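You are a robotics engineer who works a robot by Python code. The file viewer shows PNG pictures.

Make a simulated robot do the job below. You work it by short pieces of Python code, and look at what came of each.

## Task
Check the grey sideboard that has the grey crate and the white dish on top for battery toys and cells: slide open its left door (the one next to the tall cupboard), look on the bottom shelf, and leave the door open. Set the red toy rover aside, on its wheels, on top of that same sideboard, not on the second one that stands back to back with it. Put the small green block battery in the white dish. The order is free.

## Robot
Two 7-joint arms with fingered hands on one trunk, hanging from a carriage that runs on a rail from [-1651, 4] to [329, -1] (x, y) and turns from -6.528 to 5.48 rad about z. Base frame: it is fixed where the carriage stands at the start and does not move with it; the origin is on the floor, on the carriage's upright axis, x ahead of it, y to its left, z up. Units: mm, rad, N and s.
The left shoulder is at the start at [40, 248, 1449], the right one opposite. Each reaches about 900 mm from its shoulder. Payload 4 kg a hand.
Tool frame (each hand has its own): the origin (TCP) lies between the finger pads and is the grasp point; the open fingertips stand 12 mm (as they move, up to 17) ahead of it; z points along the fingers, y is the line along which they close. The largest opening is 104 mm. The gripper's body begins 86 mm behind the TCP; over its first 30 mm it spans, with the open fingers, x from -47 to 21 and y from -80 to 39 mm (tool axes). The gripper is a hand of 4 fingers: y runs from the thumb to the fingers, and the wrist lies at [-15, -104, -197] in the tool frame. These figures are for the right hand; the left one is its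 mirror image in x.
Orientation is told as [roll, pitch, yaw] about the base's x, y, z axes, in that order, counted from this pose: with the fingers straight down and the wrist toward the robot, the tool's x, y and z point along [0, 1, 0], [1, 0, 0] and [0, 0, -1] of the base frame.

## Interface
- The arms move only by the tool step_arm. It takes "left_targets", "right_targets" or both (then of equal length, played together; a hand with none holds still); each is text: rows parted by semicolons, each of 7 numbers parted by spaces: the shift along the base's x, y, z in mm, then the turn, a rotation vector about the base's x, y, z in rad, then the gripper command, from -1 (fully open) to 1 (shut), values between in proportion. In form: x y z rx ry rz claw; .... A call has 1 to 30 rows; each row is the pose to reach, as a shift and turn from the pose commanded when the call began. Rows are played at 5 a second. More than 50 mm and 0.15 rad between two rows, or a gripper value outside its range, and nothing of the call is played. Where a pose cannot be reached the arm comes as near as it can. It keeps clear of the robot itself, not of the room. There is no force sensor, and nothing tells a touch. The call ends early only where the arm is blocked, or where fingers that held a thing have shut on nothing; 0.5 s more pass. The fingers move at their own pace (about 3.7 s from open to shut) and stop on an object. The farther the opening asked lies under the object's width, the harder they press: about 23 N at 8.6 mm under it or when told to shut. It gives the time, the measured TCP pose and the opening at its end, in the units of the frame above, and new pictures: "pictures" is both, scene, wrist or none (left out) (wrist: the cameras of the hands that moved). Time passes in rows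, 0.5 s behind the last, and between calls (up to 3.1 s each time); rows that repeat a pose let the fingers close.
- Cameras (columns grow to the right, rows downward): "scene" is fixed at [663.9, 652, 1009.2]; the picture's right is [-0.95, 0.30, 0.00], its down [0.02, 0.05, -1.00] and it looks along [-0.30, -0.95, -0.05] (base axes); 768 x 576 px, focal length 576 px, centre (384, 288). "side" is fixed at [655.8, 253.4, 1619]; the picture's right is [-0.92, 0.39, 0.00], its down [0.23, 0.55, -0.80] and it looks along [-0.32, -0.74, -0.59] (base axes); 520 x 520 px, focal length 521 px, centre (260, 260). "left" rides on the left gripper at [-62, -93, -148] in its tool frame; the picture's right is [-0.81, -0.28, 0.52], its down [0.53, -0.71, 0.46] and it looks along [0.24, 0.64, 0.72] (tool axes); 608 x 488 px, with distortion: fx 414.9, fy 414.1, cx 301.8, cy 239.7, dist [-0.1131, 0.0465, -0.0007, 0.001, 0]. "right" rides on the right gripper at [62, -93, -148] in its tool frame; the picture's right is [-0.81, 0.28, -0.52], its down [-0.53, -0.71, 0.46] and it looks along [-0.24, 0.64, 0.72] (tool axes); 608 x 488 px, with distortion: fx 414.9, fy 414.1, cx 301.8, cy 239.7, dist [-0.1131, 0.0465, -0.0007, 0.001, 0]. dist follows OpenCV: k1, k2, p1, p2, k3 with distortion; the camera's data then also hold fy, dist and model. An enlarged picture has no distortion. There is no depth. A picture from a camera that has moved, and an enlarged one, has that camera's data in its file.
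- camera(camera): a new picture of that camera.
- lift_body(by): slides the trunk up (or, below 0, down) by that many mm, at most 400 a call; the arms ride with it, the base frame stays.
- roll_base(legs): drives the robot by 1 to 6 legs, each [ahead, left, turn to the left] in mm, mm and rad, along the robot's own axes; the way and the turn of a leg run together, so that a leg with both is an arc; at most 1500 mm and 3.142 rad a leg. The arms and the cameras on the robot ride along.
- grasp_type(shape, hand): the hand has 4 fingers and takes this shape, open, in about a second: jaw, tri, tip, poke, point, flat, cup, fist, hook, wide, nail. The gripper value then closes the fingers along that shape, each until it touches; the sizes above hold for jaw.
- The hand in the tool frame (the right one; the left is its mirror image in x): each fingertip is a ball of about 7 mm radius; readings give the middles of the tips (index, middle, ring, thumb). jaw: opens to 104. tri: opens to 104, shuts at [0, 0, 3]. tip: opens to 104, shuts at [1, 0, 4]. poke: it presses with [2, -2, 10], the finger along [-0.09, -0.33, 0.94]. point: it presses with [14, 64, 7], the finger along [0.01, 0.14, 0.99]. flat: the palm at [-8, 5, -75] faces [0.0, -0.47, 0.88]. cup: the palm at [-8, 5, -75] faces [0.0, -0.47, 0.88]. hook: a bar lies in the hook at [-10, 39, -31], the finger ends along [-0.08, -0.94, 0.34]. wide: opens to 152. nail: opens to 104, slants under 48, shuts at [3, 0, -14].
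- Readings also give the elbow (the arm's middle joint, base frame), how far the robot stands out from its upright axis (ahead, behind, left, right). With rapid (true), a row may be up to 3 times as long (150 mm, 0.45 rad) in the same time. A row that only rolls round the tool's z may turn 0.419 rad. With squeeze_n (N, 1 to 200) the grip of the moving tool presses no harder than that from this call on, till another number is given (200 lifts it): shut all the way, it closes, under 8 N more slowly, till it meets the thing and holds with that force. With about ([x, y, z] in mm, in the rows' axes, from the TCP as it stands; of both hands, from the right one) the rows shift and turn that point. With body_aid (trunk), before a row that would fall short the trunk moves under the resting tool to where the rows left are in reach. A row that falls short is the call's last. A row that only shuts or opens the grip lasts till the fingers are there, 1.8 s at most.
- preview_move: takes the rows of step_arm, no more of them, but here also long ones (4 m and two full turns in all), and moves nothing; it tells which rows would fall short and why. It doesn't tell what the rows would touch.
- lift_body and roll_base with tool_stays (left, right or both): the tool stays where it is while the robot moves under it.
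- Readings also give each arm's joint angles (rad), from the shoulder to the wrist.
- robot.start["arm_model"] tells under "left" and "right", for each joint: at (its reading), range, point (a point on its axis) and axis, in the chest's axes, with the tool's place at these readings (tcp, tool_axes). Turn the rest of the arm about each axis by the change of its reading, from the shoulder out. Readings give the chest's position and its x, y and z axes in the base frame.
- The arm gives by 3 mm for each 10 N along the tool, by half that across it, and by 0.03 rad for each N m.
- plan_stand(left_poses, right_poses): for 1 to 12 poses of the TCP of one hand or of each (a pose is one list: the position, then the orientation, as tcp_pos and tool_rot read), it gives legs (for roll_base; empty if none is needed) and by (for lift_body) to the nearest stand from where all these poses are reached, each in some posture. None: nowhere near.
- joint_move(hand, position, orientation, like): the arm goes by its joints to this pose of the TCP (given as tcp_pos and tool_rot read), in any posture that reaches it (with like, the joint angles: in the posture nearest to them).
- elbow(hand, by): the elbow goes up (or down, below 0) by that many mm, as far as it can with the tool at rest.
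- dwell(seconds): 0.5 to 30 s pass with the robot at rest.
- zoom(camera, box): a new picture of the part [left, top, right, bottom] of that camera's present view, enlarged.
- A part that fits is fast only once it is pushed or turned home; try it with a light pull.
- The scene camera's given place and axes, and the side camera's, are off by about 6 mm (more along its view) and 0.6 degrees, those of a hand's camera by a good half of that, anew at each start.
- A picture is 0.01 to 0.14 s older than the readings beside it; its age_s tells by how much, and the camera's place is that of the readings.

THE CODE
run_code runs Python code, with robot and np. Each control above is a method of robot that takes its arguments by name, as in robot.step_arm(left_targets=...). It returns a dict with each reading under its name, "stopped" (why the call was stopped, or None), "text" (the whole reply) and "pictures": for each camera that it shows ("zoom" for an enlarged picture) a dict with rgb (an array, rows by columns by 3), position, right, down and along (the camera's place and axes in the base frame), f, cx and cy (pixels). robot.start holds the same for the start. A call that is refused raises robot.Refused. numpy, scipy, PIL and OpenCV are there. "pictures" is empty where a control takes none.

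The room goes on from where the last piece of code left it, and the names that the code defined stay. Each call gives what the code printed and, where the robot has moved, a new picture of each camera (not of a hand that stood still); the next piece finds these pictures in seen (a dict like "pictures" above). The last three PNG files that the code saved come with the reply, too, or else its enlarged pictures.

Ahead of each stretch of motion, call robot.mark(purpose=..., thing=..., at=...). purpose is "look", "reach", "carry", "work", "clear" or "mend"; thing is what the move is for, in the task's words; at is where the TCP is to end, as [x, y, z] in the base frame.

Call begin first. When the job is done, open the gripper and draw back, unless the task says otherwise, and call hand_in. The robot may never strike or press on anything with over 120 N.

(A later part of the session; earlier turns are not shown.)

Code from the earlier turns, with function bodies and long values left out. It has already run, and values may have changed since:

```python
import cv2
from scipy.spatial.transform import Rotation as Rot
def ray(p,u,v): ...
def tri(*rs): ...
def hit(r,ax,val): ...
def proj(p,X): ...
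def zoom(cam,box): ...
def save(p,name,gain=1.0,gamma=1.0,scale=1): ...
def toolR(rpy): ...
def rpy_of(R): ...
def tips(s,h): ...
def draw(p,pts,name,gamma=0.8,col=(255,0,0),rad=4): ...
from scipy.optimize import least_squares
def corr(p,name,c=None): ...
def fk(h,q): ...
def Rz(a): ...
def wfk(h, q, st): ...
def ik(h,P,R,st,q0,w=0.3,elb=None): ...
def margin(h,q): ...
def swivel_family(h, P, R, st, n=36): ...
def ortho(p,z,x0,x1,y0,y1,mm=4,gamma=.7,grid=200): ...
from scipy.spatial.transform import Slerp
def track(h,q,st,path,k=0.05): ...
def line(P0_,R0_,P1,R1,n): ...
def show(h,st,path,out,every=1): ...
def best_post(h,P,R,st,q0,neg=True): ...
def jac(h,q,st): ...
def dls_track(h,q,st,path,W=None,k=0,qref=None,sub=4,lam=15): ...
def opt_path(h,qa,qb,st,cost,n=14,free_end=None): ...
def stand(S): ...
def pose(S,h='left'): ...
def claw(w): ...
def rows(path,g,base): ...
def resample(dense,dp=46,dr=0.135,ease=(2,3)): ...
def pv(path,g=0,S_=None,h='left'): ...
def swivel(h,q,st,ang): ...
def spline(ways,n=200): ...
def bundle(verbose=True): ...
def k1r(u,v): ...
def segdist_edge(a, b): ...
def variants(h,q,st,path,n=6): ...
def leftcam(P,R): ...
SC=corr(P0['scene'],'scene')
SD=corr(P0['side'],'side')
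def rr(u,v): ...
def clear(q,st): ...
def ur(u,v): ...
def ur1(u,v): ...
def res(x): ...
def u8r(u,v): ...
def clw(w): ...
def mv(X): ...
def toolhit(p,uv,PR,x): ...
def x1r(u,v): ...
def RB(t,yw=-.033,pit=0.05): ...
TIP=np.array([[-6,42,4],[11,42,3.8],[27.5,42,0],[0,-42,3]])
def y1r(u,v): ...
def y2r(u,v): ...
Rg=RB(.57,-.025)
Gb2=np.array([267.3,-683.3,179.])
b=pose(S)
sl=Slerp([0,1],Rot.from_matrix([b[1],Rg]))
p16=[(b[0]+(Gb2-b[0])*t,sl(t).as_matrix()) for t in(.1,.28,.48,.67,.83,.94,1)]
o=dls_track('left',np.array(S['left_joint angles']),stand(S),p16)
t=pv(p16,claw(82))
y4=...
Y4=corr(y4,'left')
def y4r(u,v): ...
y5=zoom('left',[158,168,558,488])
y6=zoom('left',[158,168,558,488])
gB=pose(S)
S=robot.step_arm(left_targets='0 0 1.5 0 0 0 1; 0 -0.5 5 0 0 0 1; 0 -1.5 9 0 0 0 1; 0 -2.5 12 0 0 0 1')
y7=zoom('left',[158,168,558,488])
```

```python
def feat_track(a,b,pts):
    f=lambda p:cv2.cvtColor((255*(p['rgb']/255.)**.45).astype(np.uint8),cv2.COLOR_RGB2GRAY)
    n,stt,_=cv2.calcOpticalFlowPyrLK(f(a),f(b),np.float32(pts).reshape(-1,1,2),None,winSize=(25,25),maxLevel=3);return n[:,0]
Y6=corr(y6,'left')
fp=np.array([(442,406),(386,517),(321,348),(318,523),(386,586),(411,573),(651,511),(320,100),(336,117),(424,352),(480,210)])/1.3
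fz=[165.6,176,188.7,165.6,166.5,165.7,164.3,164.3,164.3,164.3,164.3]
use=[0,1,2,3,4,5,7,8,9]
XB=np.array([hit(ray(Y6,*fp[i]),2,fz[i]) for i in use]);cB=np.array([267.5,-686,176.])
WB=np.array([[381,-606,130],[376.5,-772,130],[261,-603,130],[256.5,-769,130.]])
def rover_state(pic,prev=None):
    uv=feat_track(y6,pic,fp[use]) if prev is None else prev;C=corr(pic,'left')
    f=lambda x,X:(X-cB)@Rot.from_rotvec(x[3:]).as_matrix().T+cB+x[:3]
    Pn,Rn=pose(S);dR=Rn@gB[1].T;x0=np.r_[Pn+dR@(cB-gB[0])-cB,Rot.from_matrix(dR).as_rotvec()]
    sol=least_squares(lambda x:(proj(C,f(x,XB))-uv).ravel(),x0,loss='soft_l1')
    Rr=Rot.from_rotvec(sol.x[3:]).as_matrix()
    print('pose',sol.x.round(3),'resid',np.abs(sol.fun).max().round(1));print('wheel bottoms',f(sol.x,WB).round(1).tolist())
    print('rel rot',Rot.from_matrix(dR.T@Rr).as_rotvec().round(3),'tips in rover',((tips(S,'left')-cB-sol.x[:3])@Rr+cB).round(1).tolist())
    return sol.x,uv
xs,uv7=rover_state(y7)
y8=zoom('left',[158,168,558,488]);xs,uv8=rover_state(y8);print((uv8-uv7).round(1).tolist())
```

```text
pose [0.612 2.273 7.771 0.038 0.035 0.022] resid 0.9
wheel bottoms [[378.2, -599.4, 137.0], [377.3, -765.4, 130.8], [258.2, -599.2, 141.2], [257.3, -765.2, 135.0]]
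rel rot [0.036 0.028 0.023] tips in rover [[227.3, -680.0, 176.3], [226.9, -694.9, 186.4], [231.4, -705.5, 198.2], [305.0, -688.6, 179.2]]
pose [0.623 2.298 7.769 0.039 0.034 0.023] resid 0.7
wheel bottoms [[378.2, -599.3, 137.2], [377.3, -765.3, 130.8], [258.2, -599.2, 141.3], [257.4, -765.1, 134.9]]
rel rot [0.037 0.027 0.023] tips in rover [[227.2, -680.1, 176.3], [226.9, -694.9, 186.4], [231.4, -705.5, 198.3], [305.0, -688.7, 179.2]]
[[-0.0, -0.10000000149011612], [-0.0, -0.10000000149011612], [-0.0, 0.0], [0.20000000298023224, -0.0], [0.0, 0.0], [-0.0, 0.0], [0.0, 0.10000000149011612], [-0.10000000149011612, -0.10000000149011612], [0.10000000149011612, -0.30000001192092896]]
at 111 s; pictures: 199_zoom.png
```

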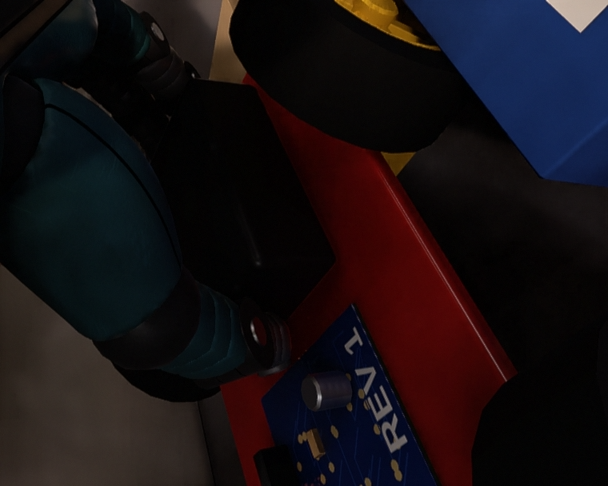

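```python
S=robot.step_arm(left_targets='0 -1 2.5 0 0 0 1; 0 -3 8 0 0 0 1; 0 -5 14 0 0 0 1; 0 -6.5 19 0 0 0 1; 0 -7 22 0 0 0 1');print(S['stopped']);print(S['text'][:330])
y9=zoom('left',[158,168,558,488]);xs,uv9=rover_state(y9,feat_track(y8,y9,uv8));print((uv9-uv8).round(1).tolist())
save(np.hstack([y8['rgb'],y9['rgb']]),'a.png',gamma=.45,scale=1.3);print(clear(np.array(S['left_joint angles']),stand(S)))
```

```text
None
time: 112.6
left_tcp_pos: [268.1, -690.8, 211.8]
left_tool_rot: [0.575, -0.052, 3.116]
left_gripper_width: 58.8
left_shape: jaw
left_fingertips: [[-6.7, 38.8, 3.8], [11.3, 38.6, 4.1], [26.6, 34.4, 0.0], [1.9, -40.4, 3.2]]
left_joint angles: [0.073, 0.318, 0.426, 0.836, -1.761, 0.738, 0.75]
left_elbow: [412.5, -308.8, 577.3]
righ
pose [ 1.143 -7.015 34.846 -0.006  0.043  0.008] resid 32.5
wheel bottoms [[379.4, -612.4, 159.5], [376.2, -778.5, 160.7], [259.5, -610.3, 164.7], [256.3, -776.4, 165.8]]
rel rot [-0.01   0.042  0.007] tips in rover [[228.2, -678.9, 170.5], [228.0, -694.2, 179.9], [231.9, -705.1, 191.6], [307.2, -688.4, 174.9]]
[[15.300000190734863, 40.400001525878906], [-12.199999809265137, 7.0], [-7.900000095367432, 6.099999904632568], [-14.899999618530273, 9.0], [-12.100000381469727, 4.599999904632568], [-12.100000381469727, 6.400000095367432], [-7.300000190734863, 0.699999988079071], [-7.199999809265137, 1.7999999523162842], [-3.0, 1.899999976158142]]
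('fore', (83, 153), 'elbow', 218, 'cam', 143)
at 113 s; pictures: scene, left, side, a.png
```

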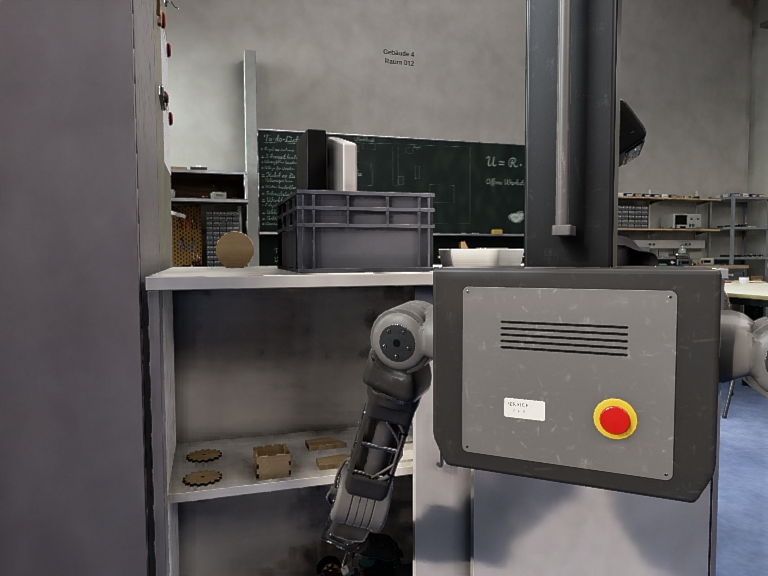

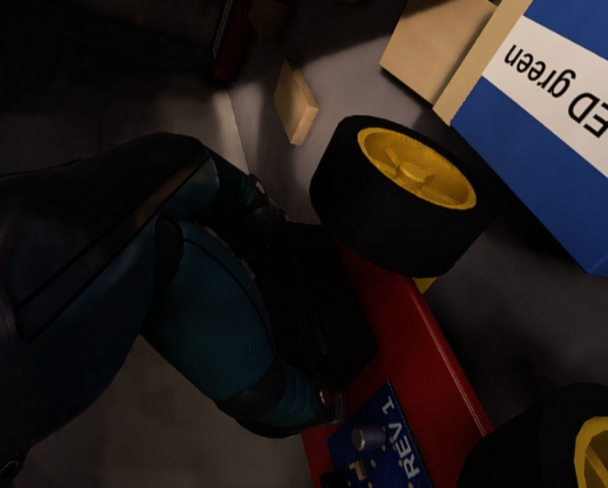

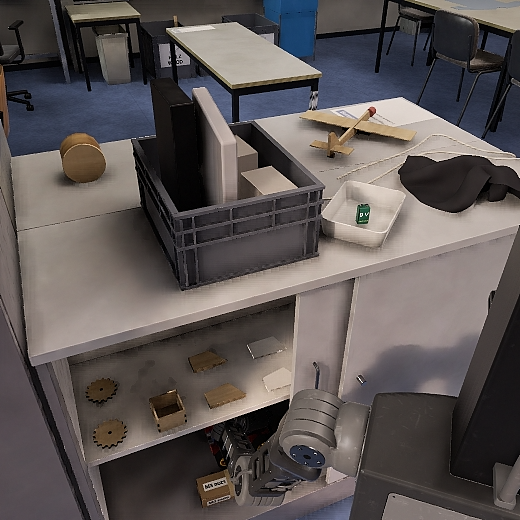

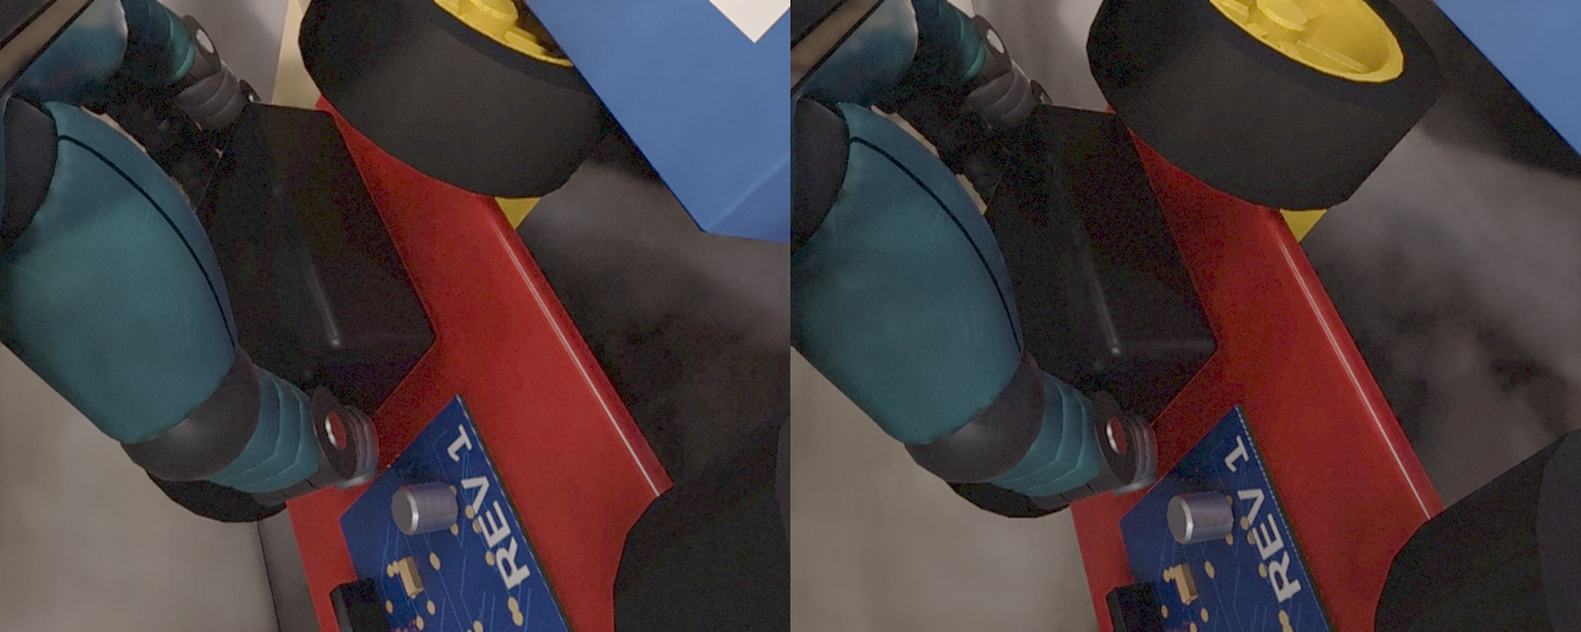

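```python
b=pose(S);st=stand(S);q=np.array(S['left_joint angles'])
outR=np.array([470,-322,300.]);Rc=RB(.58,-.02,.03)
w=[b,(np.array([272,-693,236.]),RB(.61,-.025,.035)),(np.array([298,-678,251.]),RB(.63,-.025,.03)),(np.array([368,-603,254.]),RB(.61,-.025,.03)),(np.array([425,-470,266.]),Rc),(outR,Rc)]
p17=resample(spline(w),dp=26,ease=(4,5))
o=dls_track('left',q,st,p17)
for (p,R),(qq,e) in zip(p17,o):
    Wn=(WB-gB[0])@(R@gB[1].T).T+p
    print(p.round(),qq.round(2),clear(qq,st)[1],'near wheels',Wn[[0,2]].round().tolist())
print(pv(p17,1))
st3=st[:3]+(st[3]+750,);nx=line(outR+[0,0,750],Rc,[582,-430,1055],Rc,3)+line([582,-430,1055],Rc,[582,-590,1045],Rc,3)+[(np.array([582,-590,1020.]),Rc)]
show('left',st3,nx,dls_track('left',o[-1][0],st3,nx))
print(pv(p17[3::4]+[p17[-1]]+[(p-[0,0,750],R) for p,R in nx],1))
```

```text
[ 268. -692.  217.] [ 0.06  0.31  0.42  0.87 -1.78  0.73  0.78] (82, 152) near wheels [[381.0, -615.0, 166.0], [261.0, -612.0, 166.0]]
[ 269. -693.  227.] [ 0.03  0.31  0.41  0.94 -1.8   0.72  0.83] (79, 152) near wheels [[382.0, -617.0, 175.0], [262.0, -614.0, 174.0]]
[ 275. -692.  240.] [-0.03  0.31  0.42  1.03 -1.82  0.72  0.88] (75, 157) near wheels [[388.0, -616.0, 188.0], [268.0, -614.0, 186.0]]
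[ 291. -683.  249.] [-0.09  0.31  0.44  1.12 -1.82  0.73  0.89] (75, 170) near wheels [[404.0, -608.0, 196.0], [284.0, -606.0, 194.0]]
[ 311. -668.  254.] [-0.17  0.31  0.47  1.19 -1.8   0.74  0.89] (77, 187) near wheels [[424.0, -594.0, 201.0], [304.0, -591.0, 199.0]]
[ 330. -652.  256.] [-0.24  0.3   0.5   1.24 -1.77  0.76  0.88] (81, 203) near wheels [[443.0, -577.0, 203.0], [323.0, -575.0, 201.0]]
[ 347. -633.  256.] [-0.3   0.28  0.52  1.29 -1.75  0.77  0.87] (87, 218) near wheels [[460.0, -558.0, 203.0], [340.0, -556.0, 201.0]]
[ 362. -613.  254.] [-0.36  0.26  0.55  1.33 -1.73  0.79  0.85] (94, 231) near wheels [[475.0, -537.0, 203.0], [355.0, -535.0, 201.0]]
[ 375. -591.  254.] [-0.42  0.24  0.57  1.38 -1.71  0.8   0.84] (101, 244) near wheels [[488.0, -515.0, 203.0], [368.0, -513.0, 201.0]]
[ 387. -569.  254.] [-0.48  0.21  0.59  1.42 -1.69  0.81  0.82] (109, 256) near wheels [[500.0, -493.0, 204.0], [380.0, -490.0, 202.0]]
[ 397. -546.  256.] [-0.54  0.18  0.6   1.47 -1.67  0.81  0.8 ] (119, 268) near wheels [[510.0, -469.0, 206.0], [390.0, -467.0, 204.0]]
[ 407. -523.  258.] [-0.6   0.15  0.62  1.52 -1.65  0.82  0.79] (132, 281) near wheels [[520.0, -446.0, 209.0], [400.0, -443.0, 206.0]]
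[ 415. -499.  261.] [-0.65  0.11  0.63  1.57 -1.63  0.83  0.76] (147, 295) near wheels [[528.0, -422.0, 212.0], [408.0, -419.0, 210.0]]
[ 423. -475.  265.] [-0.71  0.07  0.65  1.61 -1.61  0.84  0.73] (164, 310) near wheels [[536.0, -398.0, 216.0], [416.0, -396.0, 214.0]]
[ 431. -452.  269.] [-0.76  0.03  0.66  1.65 -1.59  0.85  0.7 ] (182, 325) near wheels [[544.0, -374.0, 221.0], [424.0, -372.0, 218.0]]
[ 438. -428.  274.] [-0.81 -0.01  0.67  1.69 -1.56  0.86  0.66] (202, 342) near wheels [[551.0, -350.0, 226.0], [431.0, -348.0, 223.0]]
[ 446. -405.  280.] [-0.86 -0.06  0.68  1.73 -1.54  0.87  0.62] (223, 359) near wheels [[559.0, -327.0, 231.0], [439.0, -325.0, 229.0]]
[ 453. -381.  285.] [-0.91 -0.1   0.69  1.76 -1.51  0.89  0.57] (244, 377) near wheels [[566.0, -303.0, 236.0], [446.0, -301.0, 234.0]]
[ 459. -361.  290.] [-0.95 -0.14  0.7   1.78 -1.48  0.9   0.53] (262, 393) near wheels [[571.0, -284.0, 241.0], [452.0, -281.0, 239.0]]
[ 463. -346.  294.] [-0.98 -0.17  0.71  1.79 -1.46  0.92  0.5 ] (276, 406) near wheels [[576.0, -268.0, 245.0], [456.0, -266.0, 243.0]]
[ 467. -334.  297.] [-1.   -0.19  0.71  1.8  -1.45  0.93  0.47] (287, 415) near wheels [[580.0, -256.0, 248.0], [460.0, -254.0, 246.0]]
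[ 469. -326.  299.] [-1.02 -0.2   0.72  1.81 -1.44  0.94  0.45] (295, 422) near wheels [[582.0, -248.0, 250.0], [462.0, -246.0, 248.0]]
[ 470. -322.  300.] [-1.02 -0.21  0.72  1.81 -1.43  0.94  0.45] (298, 425) near wheels [[583.0, -244.0, 251.0], [463.0, -242.0, 249.0]]
every row is in reach
0 [ 507. -358. 1052.] [-0.98 -0.1   0.78  1.72 -1.39  0.98  0.48] e 0.1 m 0.17 elb [ 524.    3. 1431.] wr [ 619. -265. 1222.]
1 [ 545. -394. 1053.] [-0.94  0.02  0.84  1.61 -1.34  1.03  0.5 ] e 0.1 m 0.22 elb [ 547.  -29. 1421.] wr [ 656. -301. 1223.]
2 [ 582. -430. 1055.] [-0.89  0.14  0.88  1.47 -1.3   1.08  0.49] e 0.1 m 0.26 elb [ 567.  -67. 1414.] wr [ 693. -337. 1225.]
3 [ 582. -483. 1052.] [-0.8   0.25  0.87  1.38 -1.32  1.07  0.54] e 0.1 m 0.35 elb [ 576. -110. 1401.] wr [ 694. -390. 1222.]
4 [ 582. -537. 1048.] [-0.7   0.37  0.84  1.25 -1.33  1.07  0.57] e 0.2 m 0.45 elb [ 579. -158. 1392.] wr [ 694. -443. 1219.]
5 [ 582. -590. 1045.] [-0.58  0.49  0.8   1.08 -1.34  1.08  0.57] e 0.0 m 0.58 elb [ 576. -211. 1386.] wr [ 694. -497. 1215.]
6 [ 582. -590. 1020.] [-0.5   0.5   0.78  0.96 -1.33  1.09  0.49] e 0.0 m 0.65 elb [ 565. -227. 1379.] wr [ 694. -497. 1190.]
every row is in reach
at 113 s; pictures: scene, side
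```

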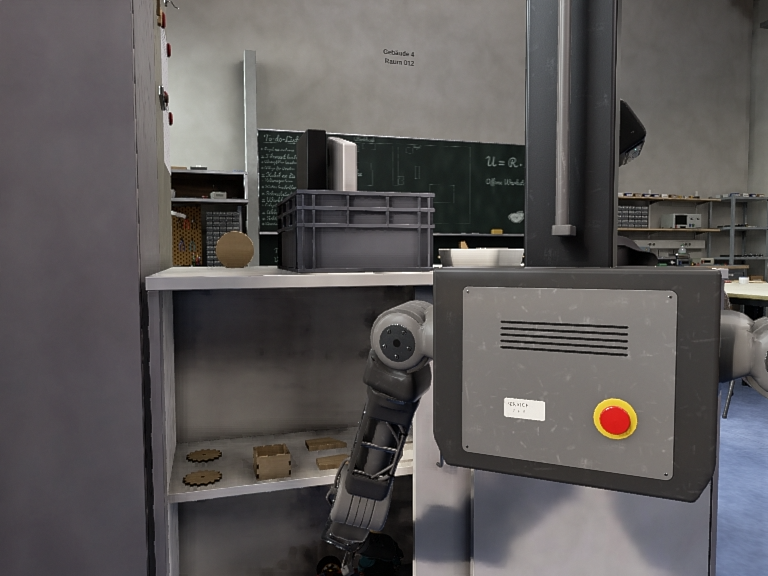

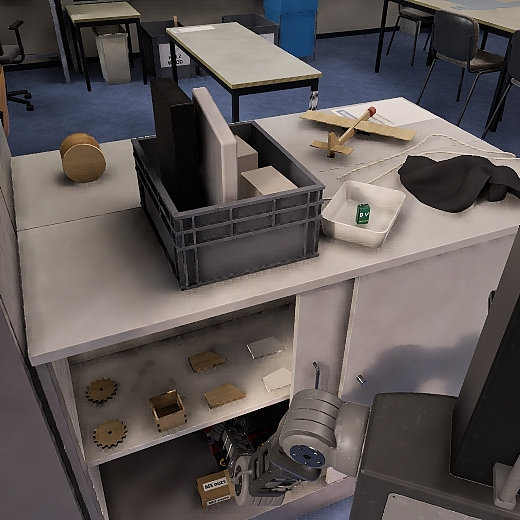

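```python
S=robot.step_arm(left_targets=rows(p17,1,b));print(S['stopped']);print(S['text'][:330])
y10=zoom('left',[158,168,558,488]);xs,uv10=rover_state(y10)
save(np.hstack([y9['rgb'],y10['rgb']]),'a.png',gamma=.45,scale=1.3)
```

```text
rows 23 max step [25.264  0.022]
None
time: 118.4
left_tcp_pos: [468.6, -322.6, 300.7]
left_tool_rot: [0.584, -0.03, 3.116]
left_gripper_width: 58.6
left_shape: jaw
left_fingertips: [[-6.5, 38.3, 3.9], [10.3, 40.3, 3.9], [26.6, 34.4, 0.0], [1.9, -40.4, 3.2]]
left_joint angles: [-1.155, -0.031, 0.546, 1.81, -1.21, 0.745, 0.379]
left_elbow: [554.6, 14.4, 725.8]
right_
pose [212.959 374.788 129.087   0.328  -0.224   0.349] resid 387.3
wheel bottoms [[562.1, -190.3, 315.3], [619.3, -339.0, 268.4], [451.1, -223.3, 283.7], [508.3, -372.0, 236.8]]
rel rot [ 0.337 -0.206  0.344] tips in rover [[216.6, -676.5, 177.2], [213.1, -685.6, 191.0], [218.4, -694.8, 205.3], [286.8, -712.5, 170.4]]
at 118 s; pictures: scene, left, side, a.png
```

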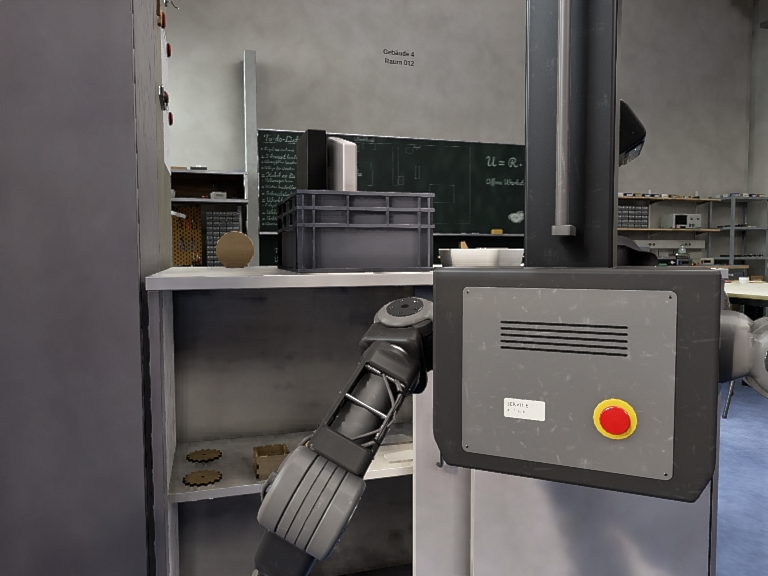

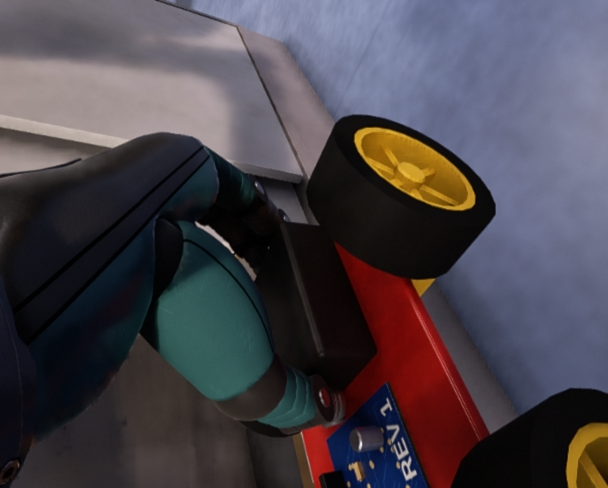

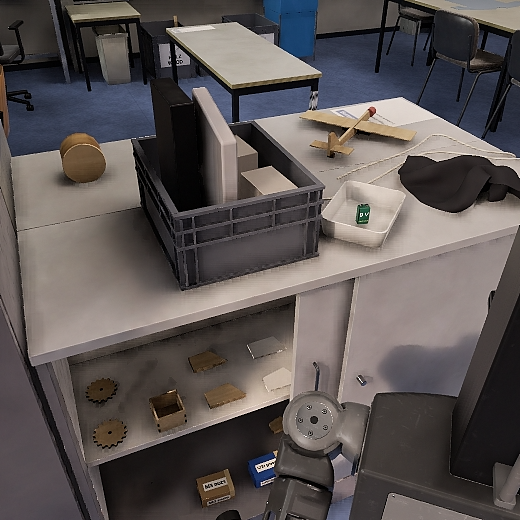

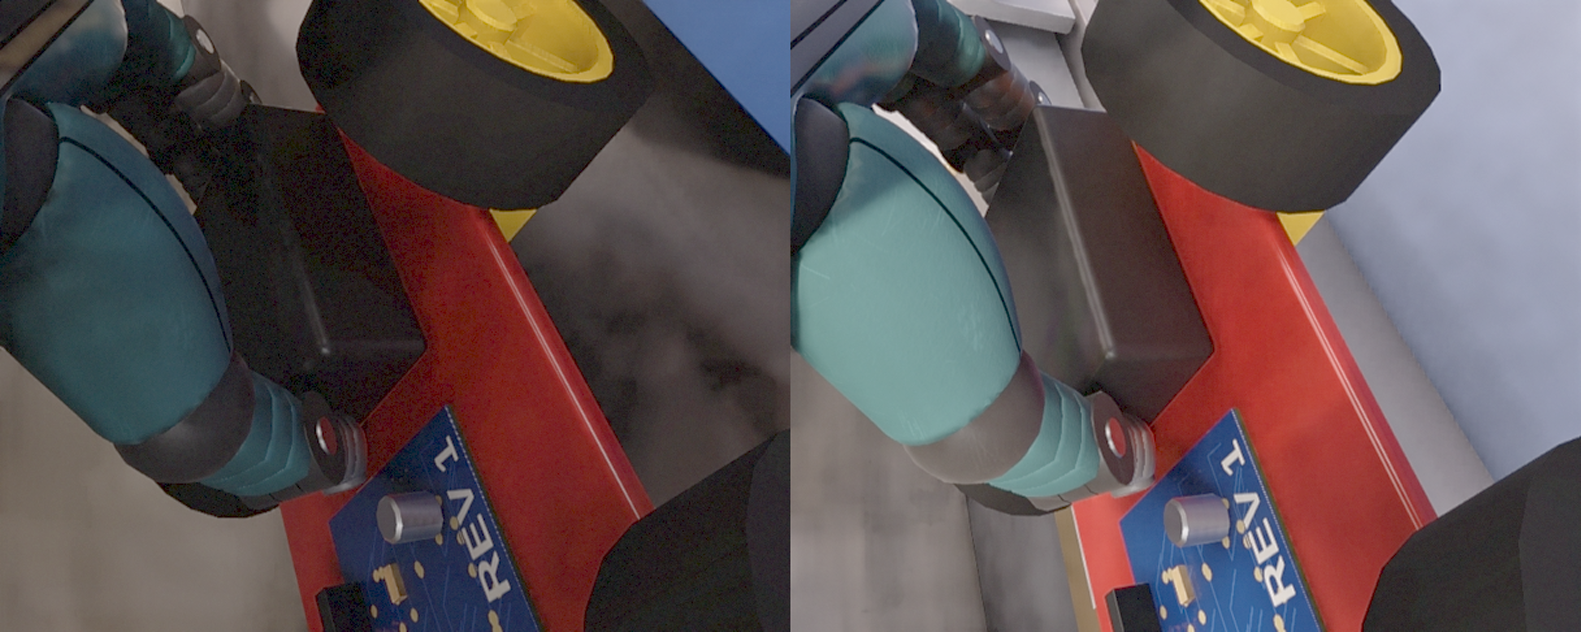

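```python
robot.mark(purpose='carry',thing='red toy rover',at=[582,-590,1020])
S=robot.lift_body(by=400);print(S['stopped'],S['left_tcp_pos'],S['left_gripper_width'])
if S['stopped'] is None and S['left_gripper_width']>55:
    S=robot.lift_body(by=350);print(S['stopped']);print(S['text'][:330])
Pn,Rn=pose(S);uv=proj(SC,Pn+[50,0,0])[0]
z1=zoom('scene',[uv[0]-110,uv[1]-100,uv[0]+110,uv[1]+65]);save(z1,'a.png',gamma=.7)
z2=zoom('side',[180,400,300,520]);save(z2,'b.png',gamma=.5,scale=1.5)
```

```text
None [470.6, -321.6, 699.4] 58.4
None
time: 128.5
left_tcp_pos: [468.9, -322.1, 1049.2]
left_tool_rot: [0.584, -0.03, 3.116]
left_gripper_width: 58.5
left_shape: jaw
left_fingertips: [[-6.5, 38.3, 3.9], [10.8, 39.3, 3.5], [27.2, 34.7, 0.8], [1.9, -40.4, 3.2]]
left_joint angles: [-1.154, -0.033, 0.546, 1.81, -1.211, 0.747, 0.379]
left_elbow: [551.8, 14.4, 1476.0]
rig
at 128 s; pictures: scene, right, left, side, a.png, b.png
```

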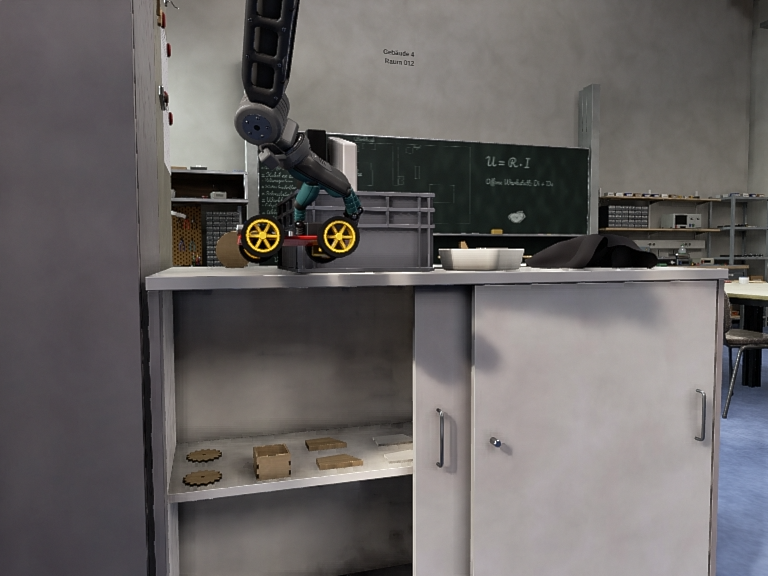

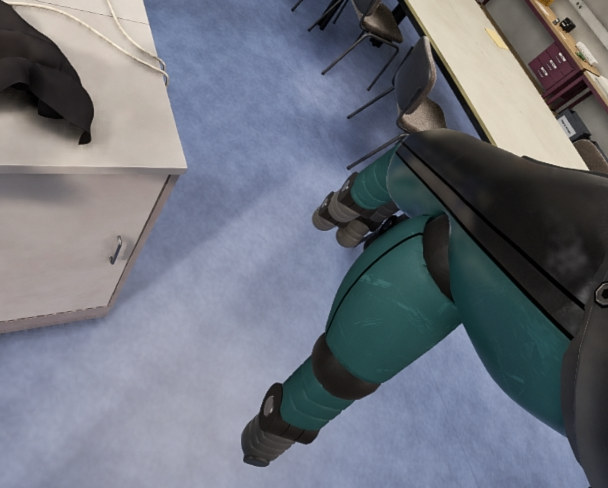

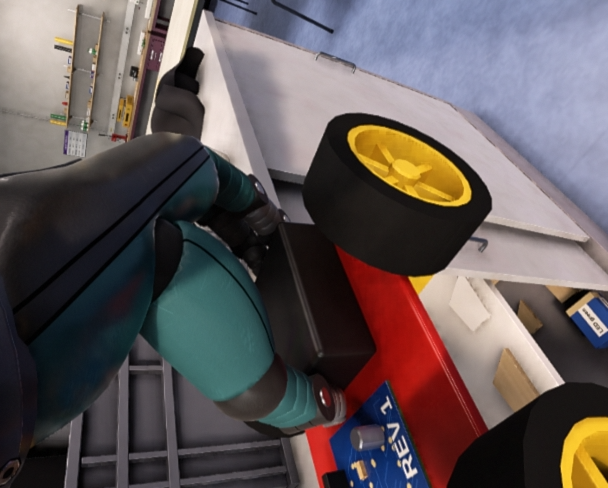

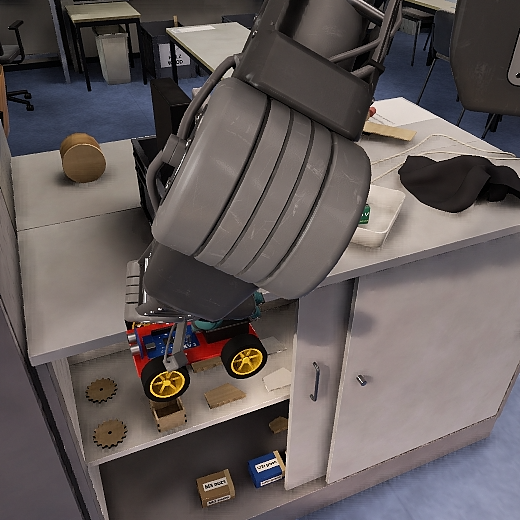

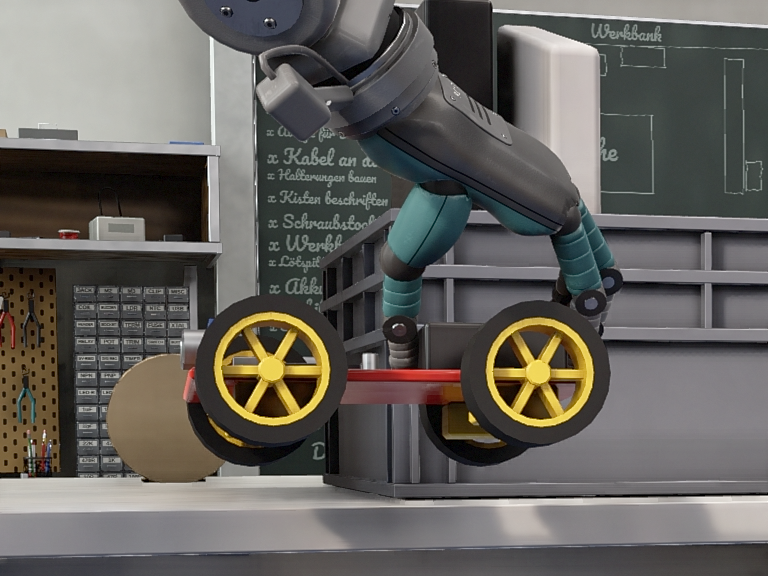

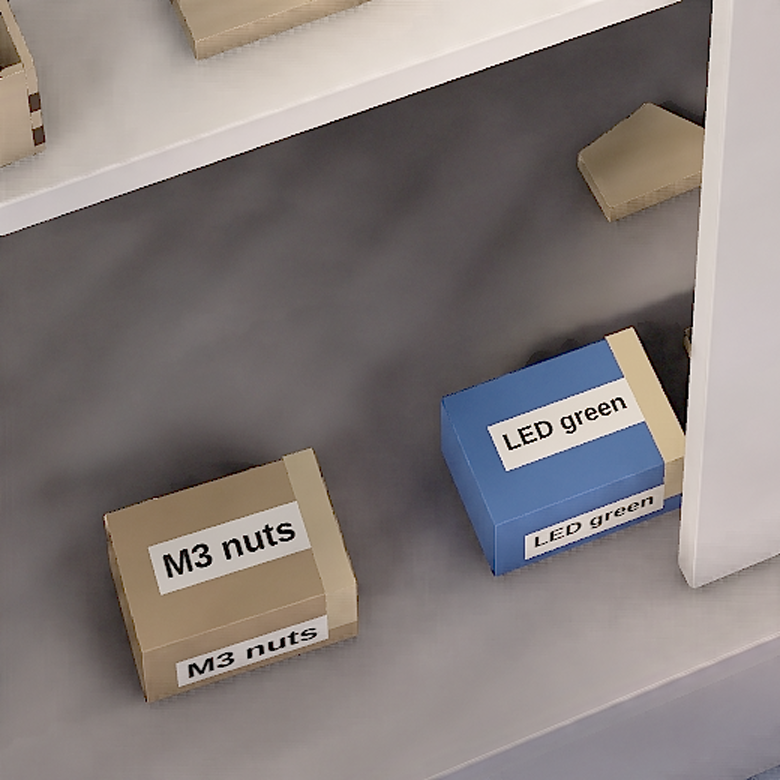

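```python
Z1=corr(z1,'scene')
wb=[hit(ray(Z1,272,447),1,-242),hit(ray(Z1,537,446),1,-240),hit(ray(Z1,250,466),1,-385),hit(ray(Z1,485,466),1,-383)];print([x.tolist() for x in wb])
roll=((wb[0][2]+wb[1][2])-(wb[2][2]+wb[3][2]))/2/143;pit=((wb[1][2]+wb[3][2])-(wb[0][2]+wb[2][2]))/2/120;print(roll,pit)
b=pose(S);st=stand(S);q=np.array(S['left_joint angles'])
Rl=Rot.from_rotvec([-roll,-pit,0]).as_matrix()@b[1];Rh=Slerp([0,1],Rot.from_matrix([b[1],Rl]))(.5).as_matrix()
w=[b,(np.array([555,-375,1054.]),Rh),(np.array([582,-470,1052.]),Rl),(np.array([583,-560,1046.]),Rl),(np.array([583,-592,1036.]),Rl)]
p18=resample(spline(w),dp=27,ease=(3,4));o=dls_track('left',q,st,p18);show('left',st,p18,o,1)
t=pv(p18+[(np.array([583,-592,1015.]),Rl)],1);print(t)
print('cupboard side',hit(ray(SD,16,231),2,969),hit(ray(SD,12,160),2,969),hit(ray(SC,141,200),1,-440))
```

```text
[[582.3, -242.0, 1003.7], [463.1, -240.0, 1003.4], [580.2, -385.0, 993.4], [459.0, -383.0, 992.3]]
0.07482517482517514 -0.005833333333333713
0 [ 475. -325. 1050.] [-1.15 -0.03  0.56  1.8  -1.2   0.76  0.37] e 0.0 m 0.0 elb [ 555.   13. 1472.] wr [ 587. -231. 1219.]
1 [ 487. -330. 1050.] [-1.15 -0.01  0.58  1.77 -1.18  0.78  0.36] e 0.0 m 0.01 elb [ 558.    9. 1471.] wr [ 599. -235. 1219.]
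2 [ 505. -338. 1052.] [-1.13  0.01  0.62  1.73 -1.15  0.82  0.34] e 0.1 m 0.02 elb [ 563.    3. 1468.] wr [ 617. -242. 1220.]
3 [ 528. -350. 1053.] [-1.12  0.04  0.66  1.68 -1.11  0.86  0.33] e 0.0 m 0.04 elb [ 570.   -8. 1464.] wr [ 640. -253. 1220.]
4 [ 548. -367. 1054.] [-1.09  0.08  0.69  1.62 -1.09  0.9   0.32] e 0.0 m 0.06 elb [ 577.  -22. 1459.] wr [ 660. -268. 1220.]
5 [ 563. -388. 1054.] [-1.06  0.13  0.72  1.56 -1.07  0.92  0.32] e 0.0 m 0.09 elb [ 584.  -38. 1452.] wr [ 676. -287. 1219.]
6 [ 573. -412. 1053.] [-1.02  0.18  0.74  1.5  -1.05  0.94  0.32] e 0.0 m 0.13 elb [ 590.  -56. 1444.] wr [ 686. -309. 1217.]
7 [ 579. -437. 1053.] [-0.98  0.23  0.74  1.45 -1.05  0.94  0.33] e 0.0 m 0.17 elb [ 594.  -76. 1436.] wr [ 691. -333. 1215.]
8 [ 582. -463. 1052.] [-0.94  0.29  0.74  1.4  -1.05  0.94  0.35] e 0.0 m 0.21 elb [ 598.  -96. 1429.] wr [ 695. -358. 1214.]
9 [ 583. -489. 1052.] [-0.9   0.34  0.74  1.35 -1.05  0.94  0.37] e 0.0 m 0.26 elb [ 601. -116. 1423.] wr [ 696. -383. 1213.]
10 [ 583. -516. 1052.] [-0.85  0.39  0.73  1.3  -1.05  0.94  0.39] e 0.0 m 0.3 elb [ 602. -138. 1418.] wr [ 696. -409. 1213.]
11 [ 583. -542. 1049.] [-0.8   0.45  0.71  1.23 -1.05  0.95  0.41] e 0.0 m 0.36 elb [ 602. -162. 1413.] wr [ 696. -436. 1211.]
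12 [ 583. -562. 1045.] [-0.74  0.49  0.69  1.16 -1.06  0.96  0.41] e 0.1 m 0.41 elb [ 600. -183. 1408.] wr [ 696. -456. 1207.]
13 [ 583. -577. 1041.] [-0.69  0.52  0.68  1.1  -1.06  0.97  0.4 ] e 0.0 m 0.46 elb [ 596. -199. 1404.] wr [ 696. -471. 1203.]
14 [ 583. -587. 1038.] [-0.65  0.54  0.67  1.05 -1.06  0.97  0.4 ] e 0.0 m 0.5 elb [ 593. -211. 1401.] wr [ 696. -481. 1199.]
15 [ 583. -592. 1036.] [-0.64  0.56  0.66  1.03 -1.06  0.98  0.39] e 0.0 m 0.52 elb [ 591. -217. 1400.] wr [ 696. -486. 1198.]
every row is in reach
cupboard side [ 771.7 -865.   969. ] [  764.7 -1255.7   969. ] [ 773.3 -440.  1106.2]
at 128 s; pictures: scene, side
```

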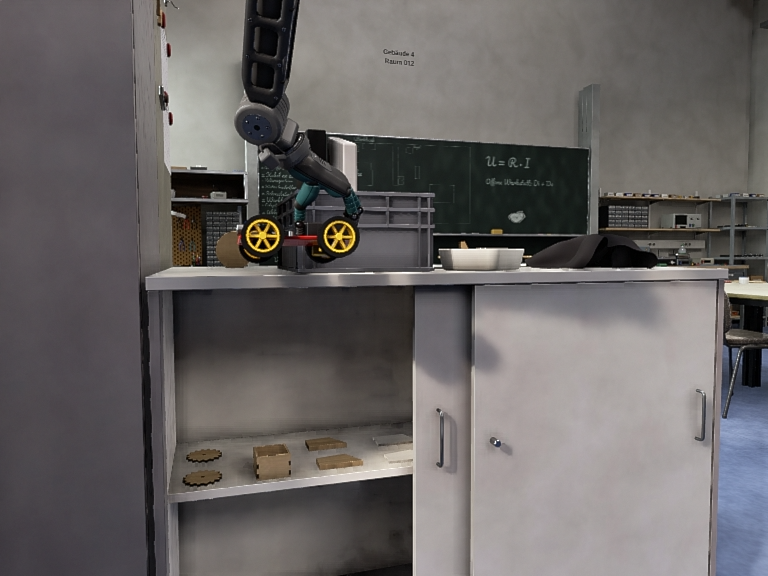

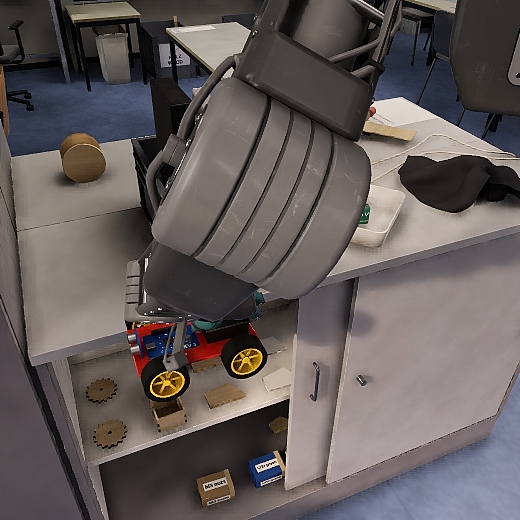

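```python
S=robot.step_arm(left_targets=rows(p18,1,b));print(S['stopped']);print(S['text'][:330])
z3=zoom('scene',[150,180,310,300]);save(z3,'a.png',gamma=.7,scale=1.5)
```

```text
rows 16 max step [26.122  0.012]
None
time: 132.0
left_tcp_pos: [582.8, -592.4, 1036.8]
left_tool_rot: [0.654, -0.032, 3.122]
left_gripper_width: 58.5
left_shape: jaw
left_fingertips: [[-6.9, 38.7, 4.9], [10.4, 40.3, 3.4], [27.2, 34.7, 0.8], [1.9, -40.4, 3.2]]
left_joint angles: [-0.637, 0.559, 0.653, 1.028, -1.056, 0.967, 0.396]
left_elbow: [589.7, -214.0, 1402.1]
at 132 s; pictures: scene, left, side, a.png
```

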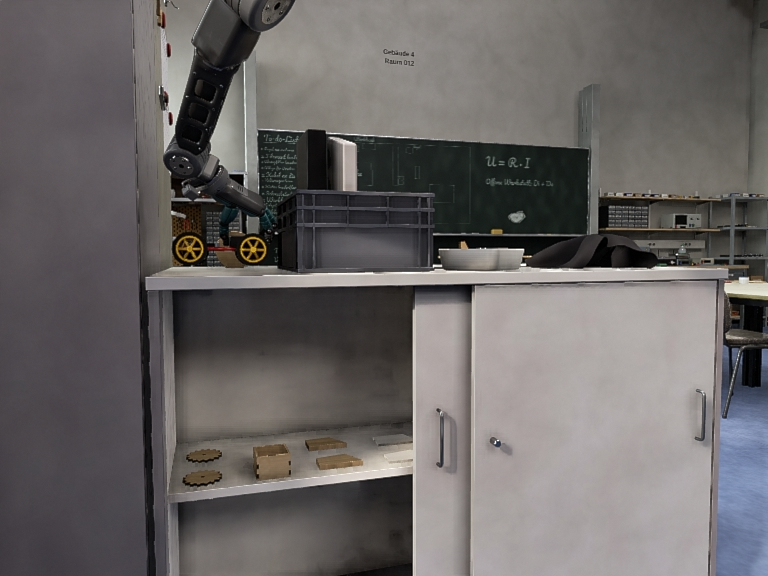

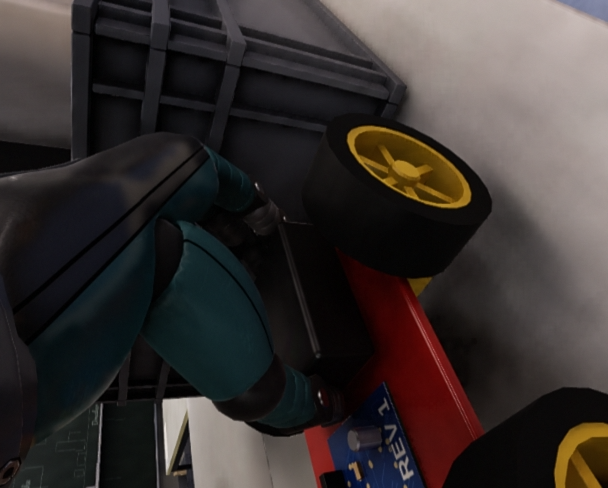

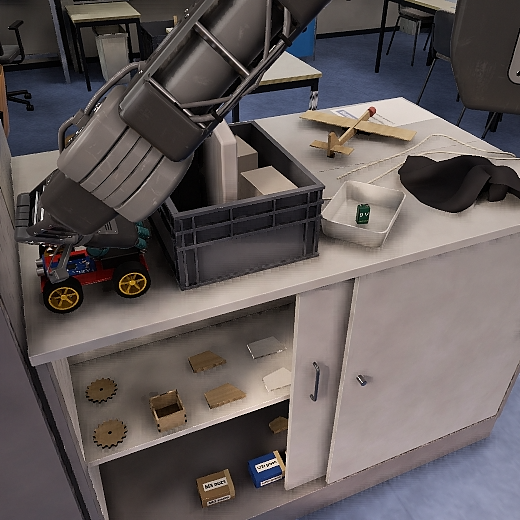

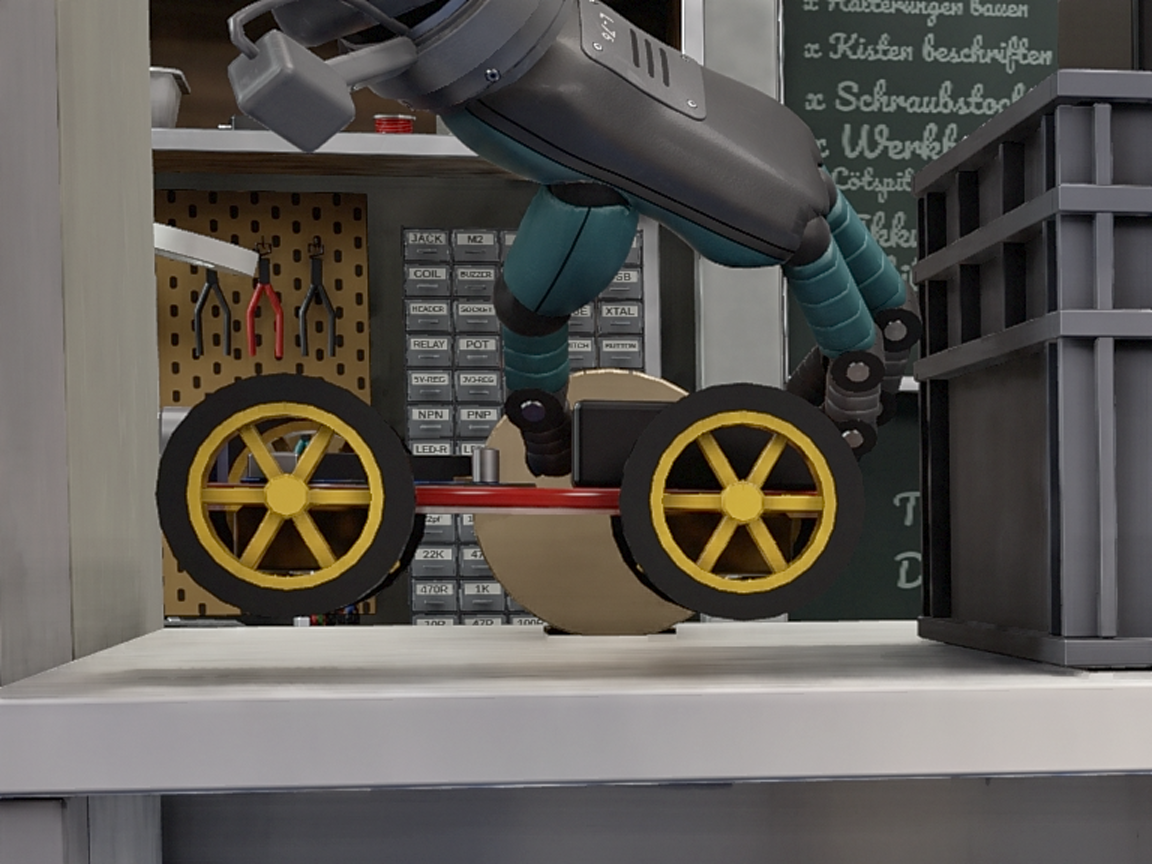

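```python
Z3=corr(z3,'scene')
wz=[hit(ray(Z3,u/1.5,v/1.5),1,-513)[2] for u,v in[(287,620),(742,620)]];tz=[hit(ray(Z3,u/1.5,v/1.5),1,-449)[2] for u,v in[(287,697),(742,688)]];print(wz,tz)
drop=float(np.clip(np.mean(wz)-np.mean(tz)+0.8,15,22));print(drop)
S=robot.step_arm(left_targets='; '.join('0 0 %.1f 0 0 0 1'%(-drop*t) for t in(.22,.52,.78,.93,1)));print(S['stopped']);print(S['text'][:330])
z4=zoom('scene',[150,180,310,300]);save(z4,'a.png',gamma=.7,scale=1.5)
```

```text
[np.float64(987.6), np.float64(986.4)] [np.float64(969.2), np.float64(969.8)]
18.3
None
time: 133.3
left_tcp_pos: [582.9, -592.1, 1019.8]
left_tool_rot: [0.657, -0.032, 3.123]
left_gripper_width: 58.5
left_shape: jaw
left_fingertips: [[-6.1, 38.4, 4.0], [10.4, 40.3, 3.4], [27.2, 34.7, 0.8], [2.5, -39.9, 2.9]]
left_joint angles: [-0.578, 0.56, 0.632, 0.939, -1.052, 0.984, 0.339]
left_elbow: [582.3, -225.8, 1396.2]
r
at 133 s; pictures: scene, left, side, a.png
```

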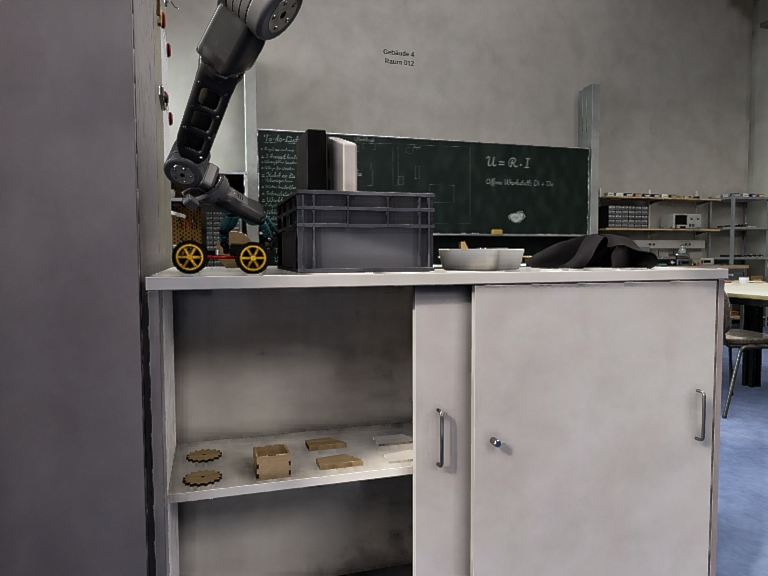

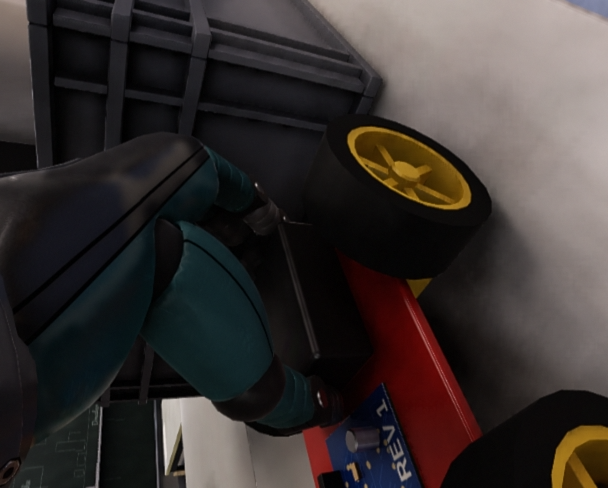

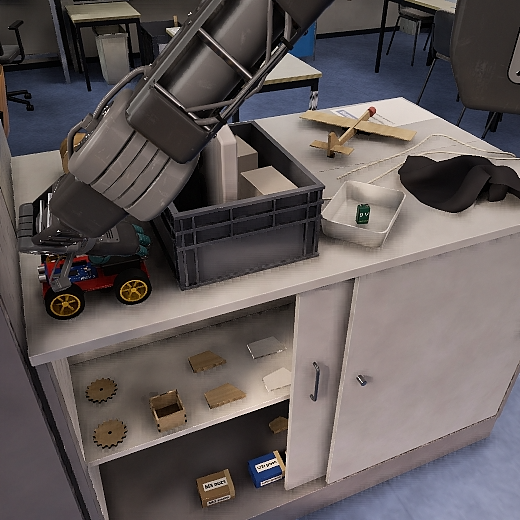

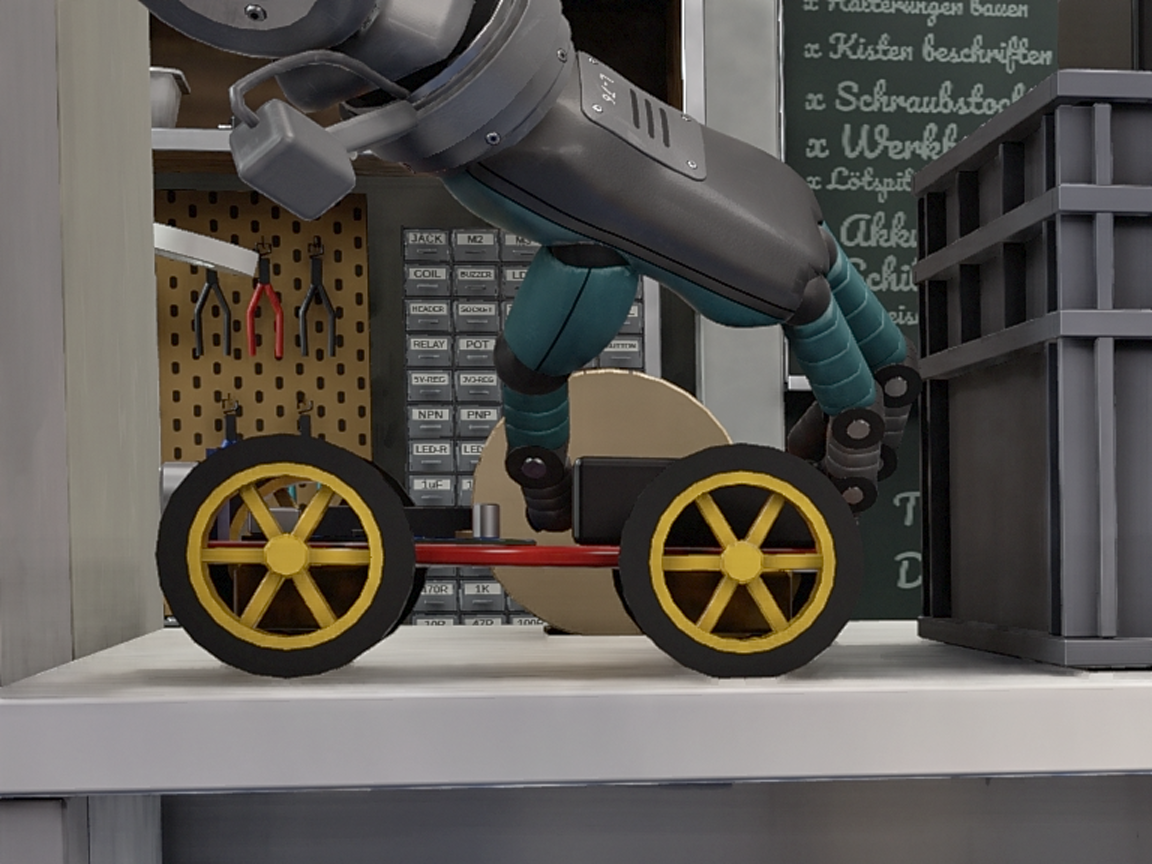

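```python
b=pose(S);d0=(b[0]+[0,0,-1.3],b[1]);end=np.array([570,-385,1120.])
w=[d0,(b[0]+[0,4,25],b[1]),(b[0]+[0,35,65],b[1]),(b[0]+[-4,110,90],b[1]),(end,b[1])]
p19=resample(spline(w),dp=30,ease=(3,2))
full=[d0,d0]+p19;gg=[1,claw(82)]+[claw(82) if p[1]<-470 else -1 for p,R in p19]
t=pv(full);print(t)
if t.startswith('every'):
    robot.mark(purpose='clear',thing='red toy rover',at=end.tolist())
    S=robot.step_arm(left_targets=rows(full,gg,b));print(S['stopped']);print(S['text'][:330])
    z5=zoom('scene',[140,150,540,330]);save(z5,'a.png',gamma=.7,scale=1.5)
    z6_=zoom('side',[0,190,200,390]);save(z6_,'b.png',gamma=.7,scale=1.5)
```

```text
every row is in reach
rows 14 max step [26.961  0.   ]
None
time: 137.2
left_tcp_pos: [572.1, -384.8, 1120.7]
left_tool_rot: [0.658, -0.032, 3.113]
left_gripper_width: 96.6
left_shape: jaw
left_fingertips: [[-5.4, 57.8, 3.2], [11.0, 58.6, 4.2], [26.5, 59.5, 0.8], [-1.2, -59.0, 0.5]]
left_joint angles: [-1.117, 0.016, 0.874, 1.738, -1.152, 1.025, 0.429]
left_elbow: [568.0, -2.7, 1468.3]
r
at 138 s; pictures: scene, left, side, a.png, b.png
```

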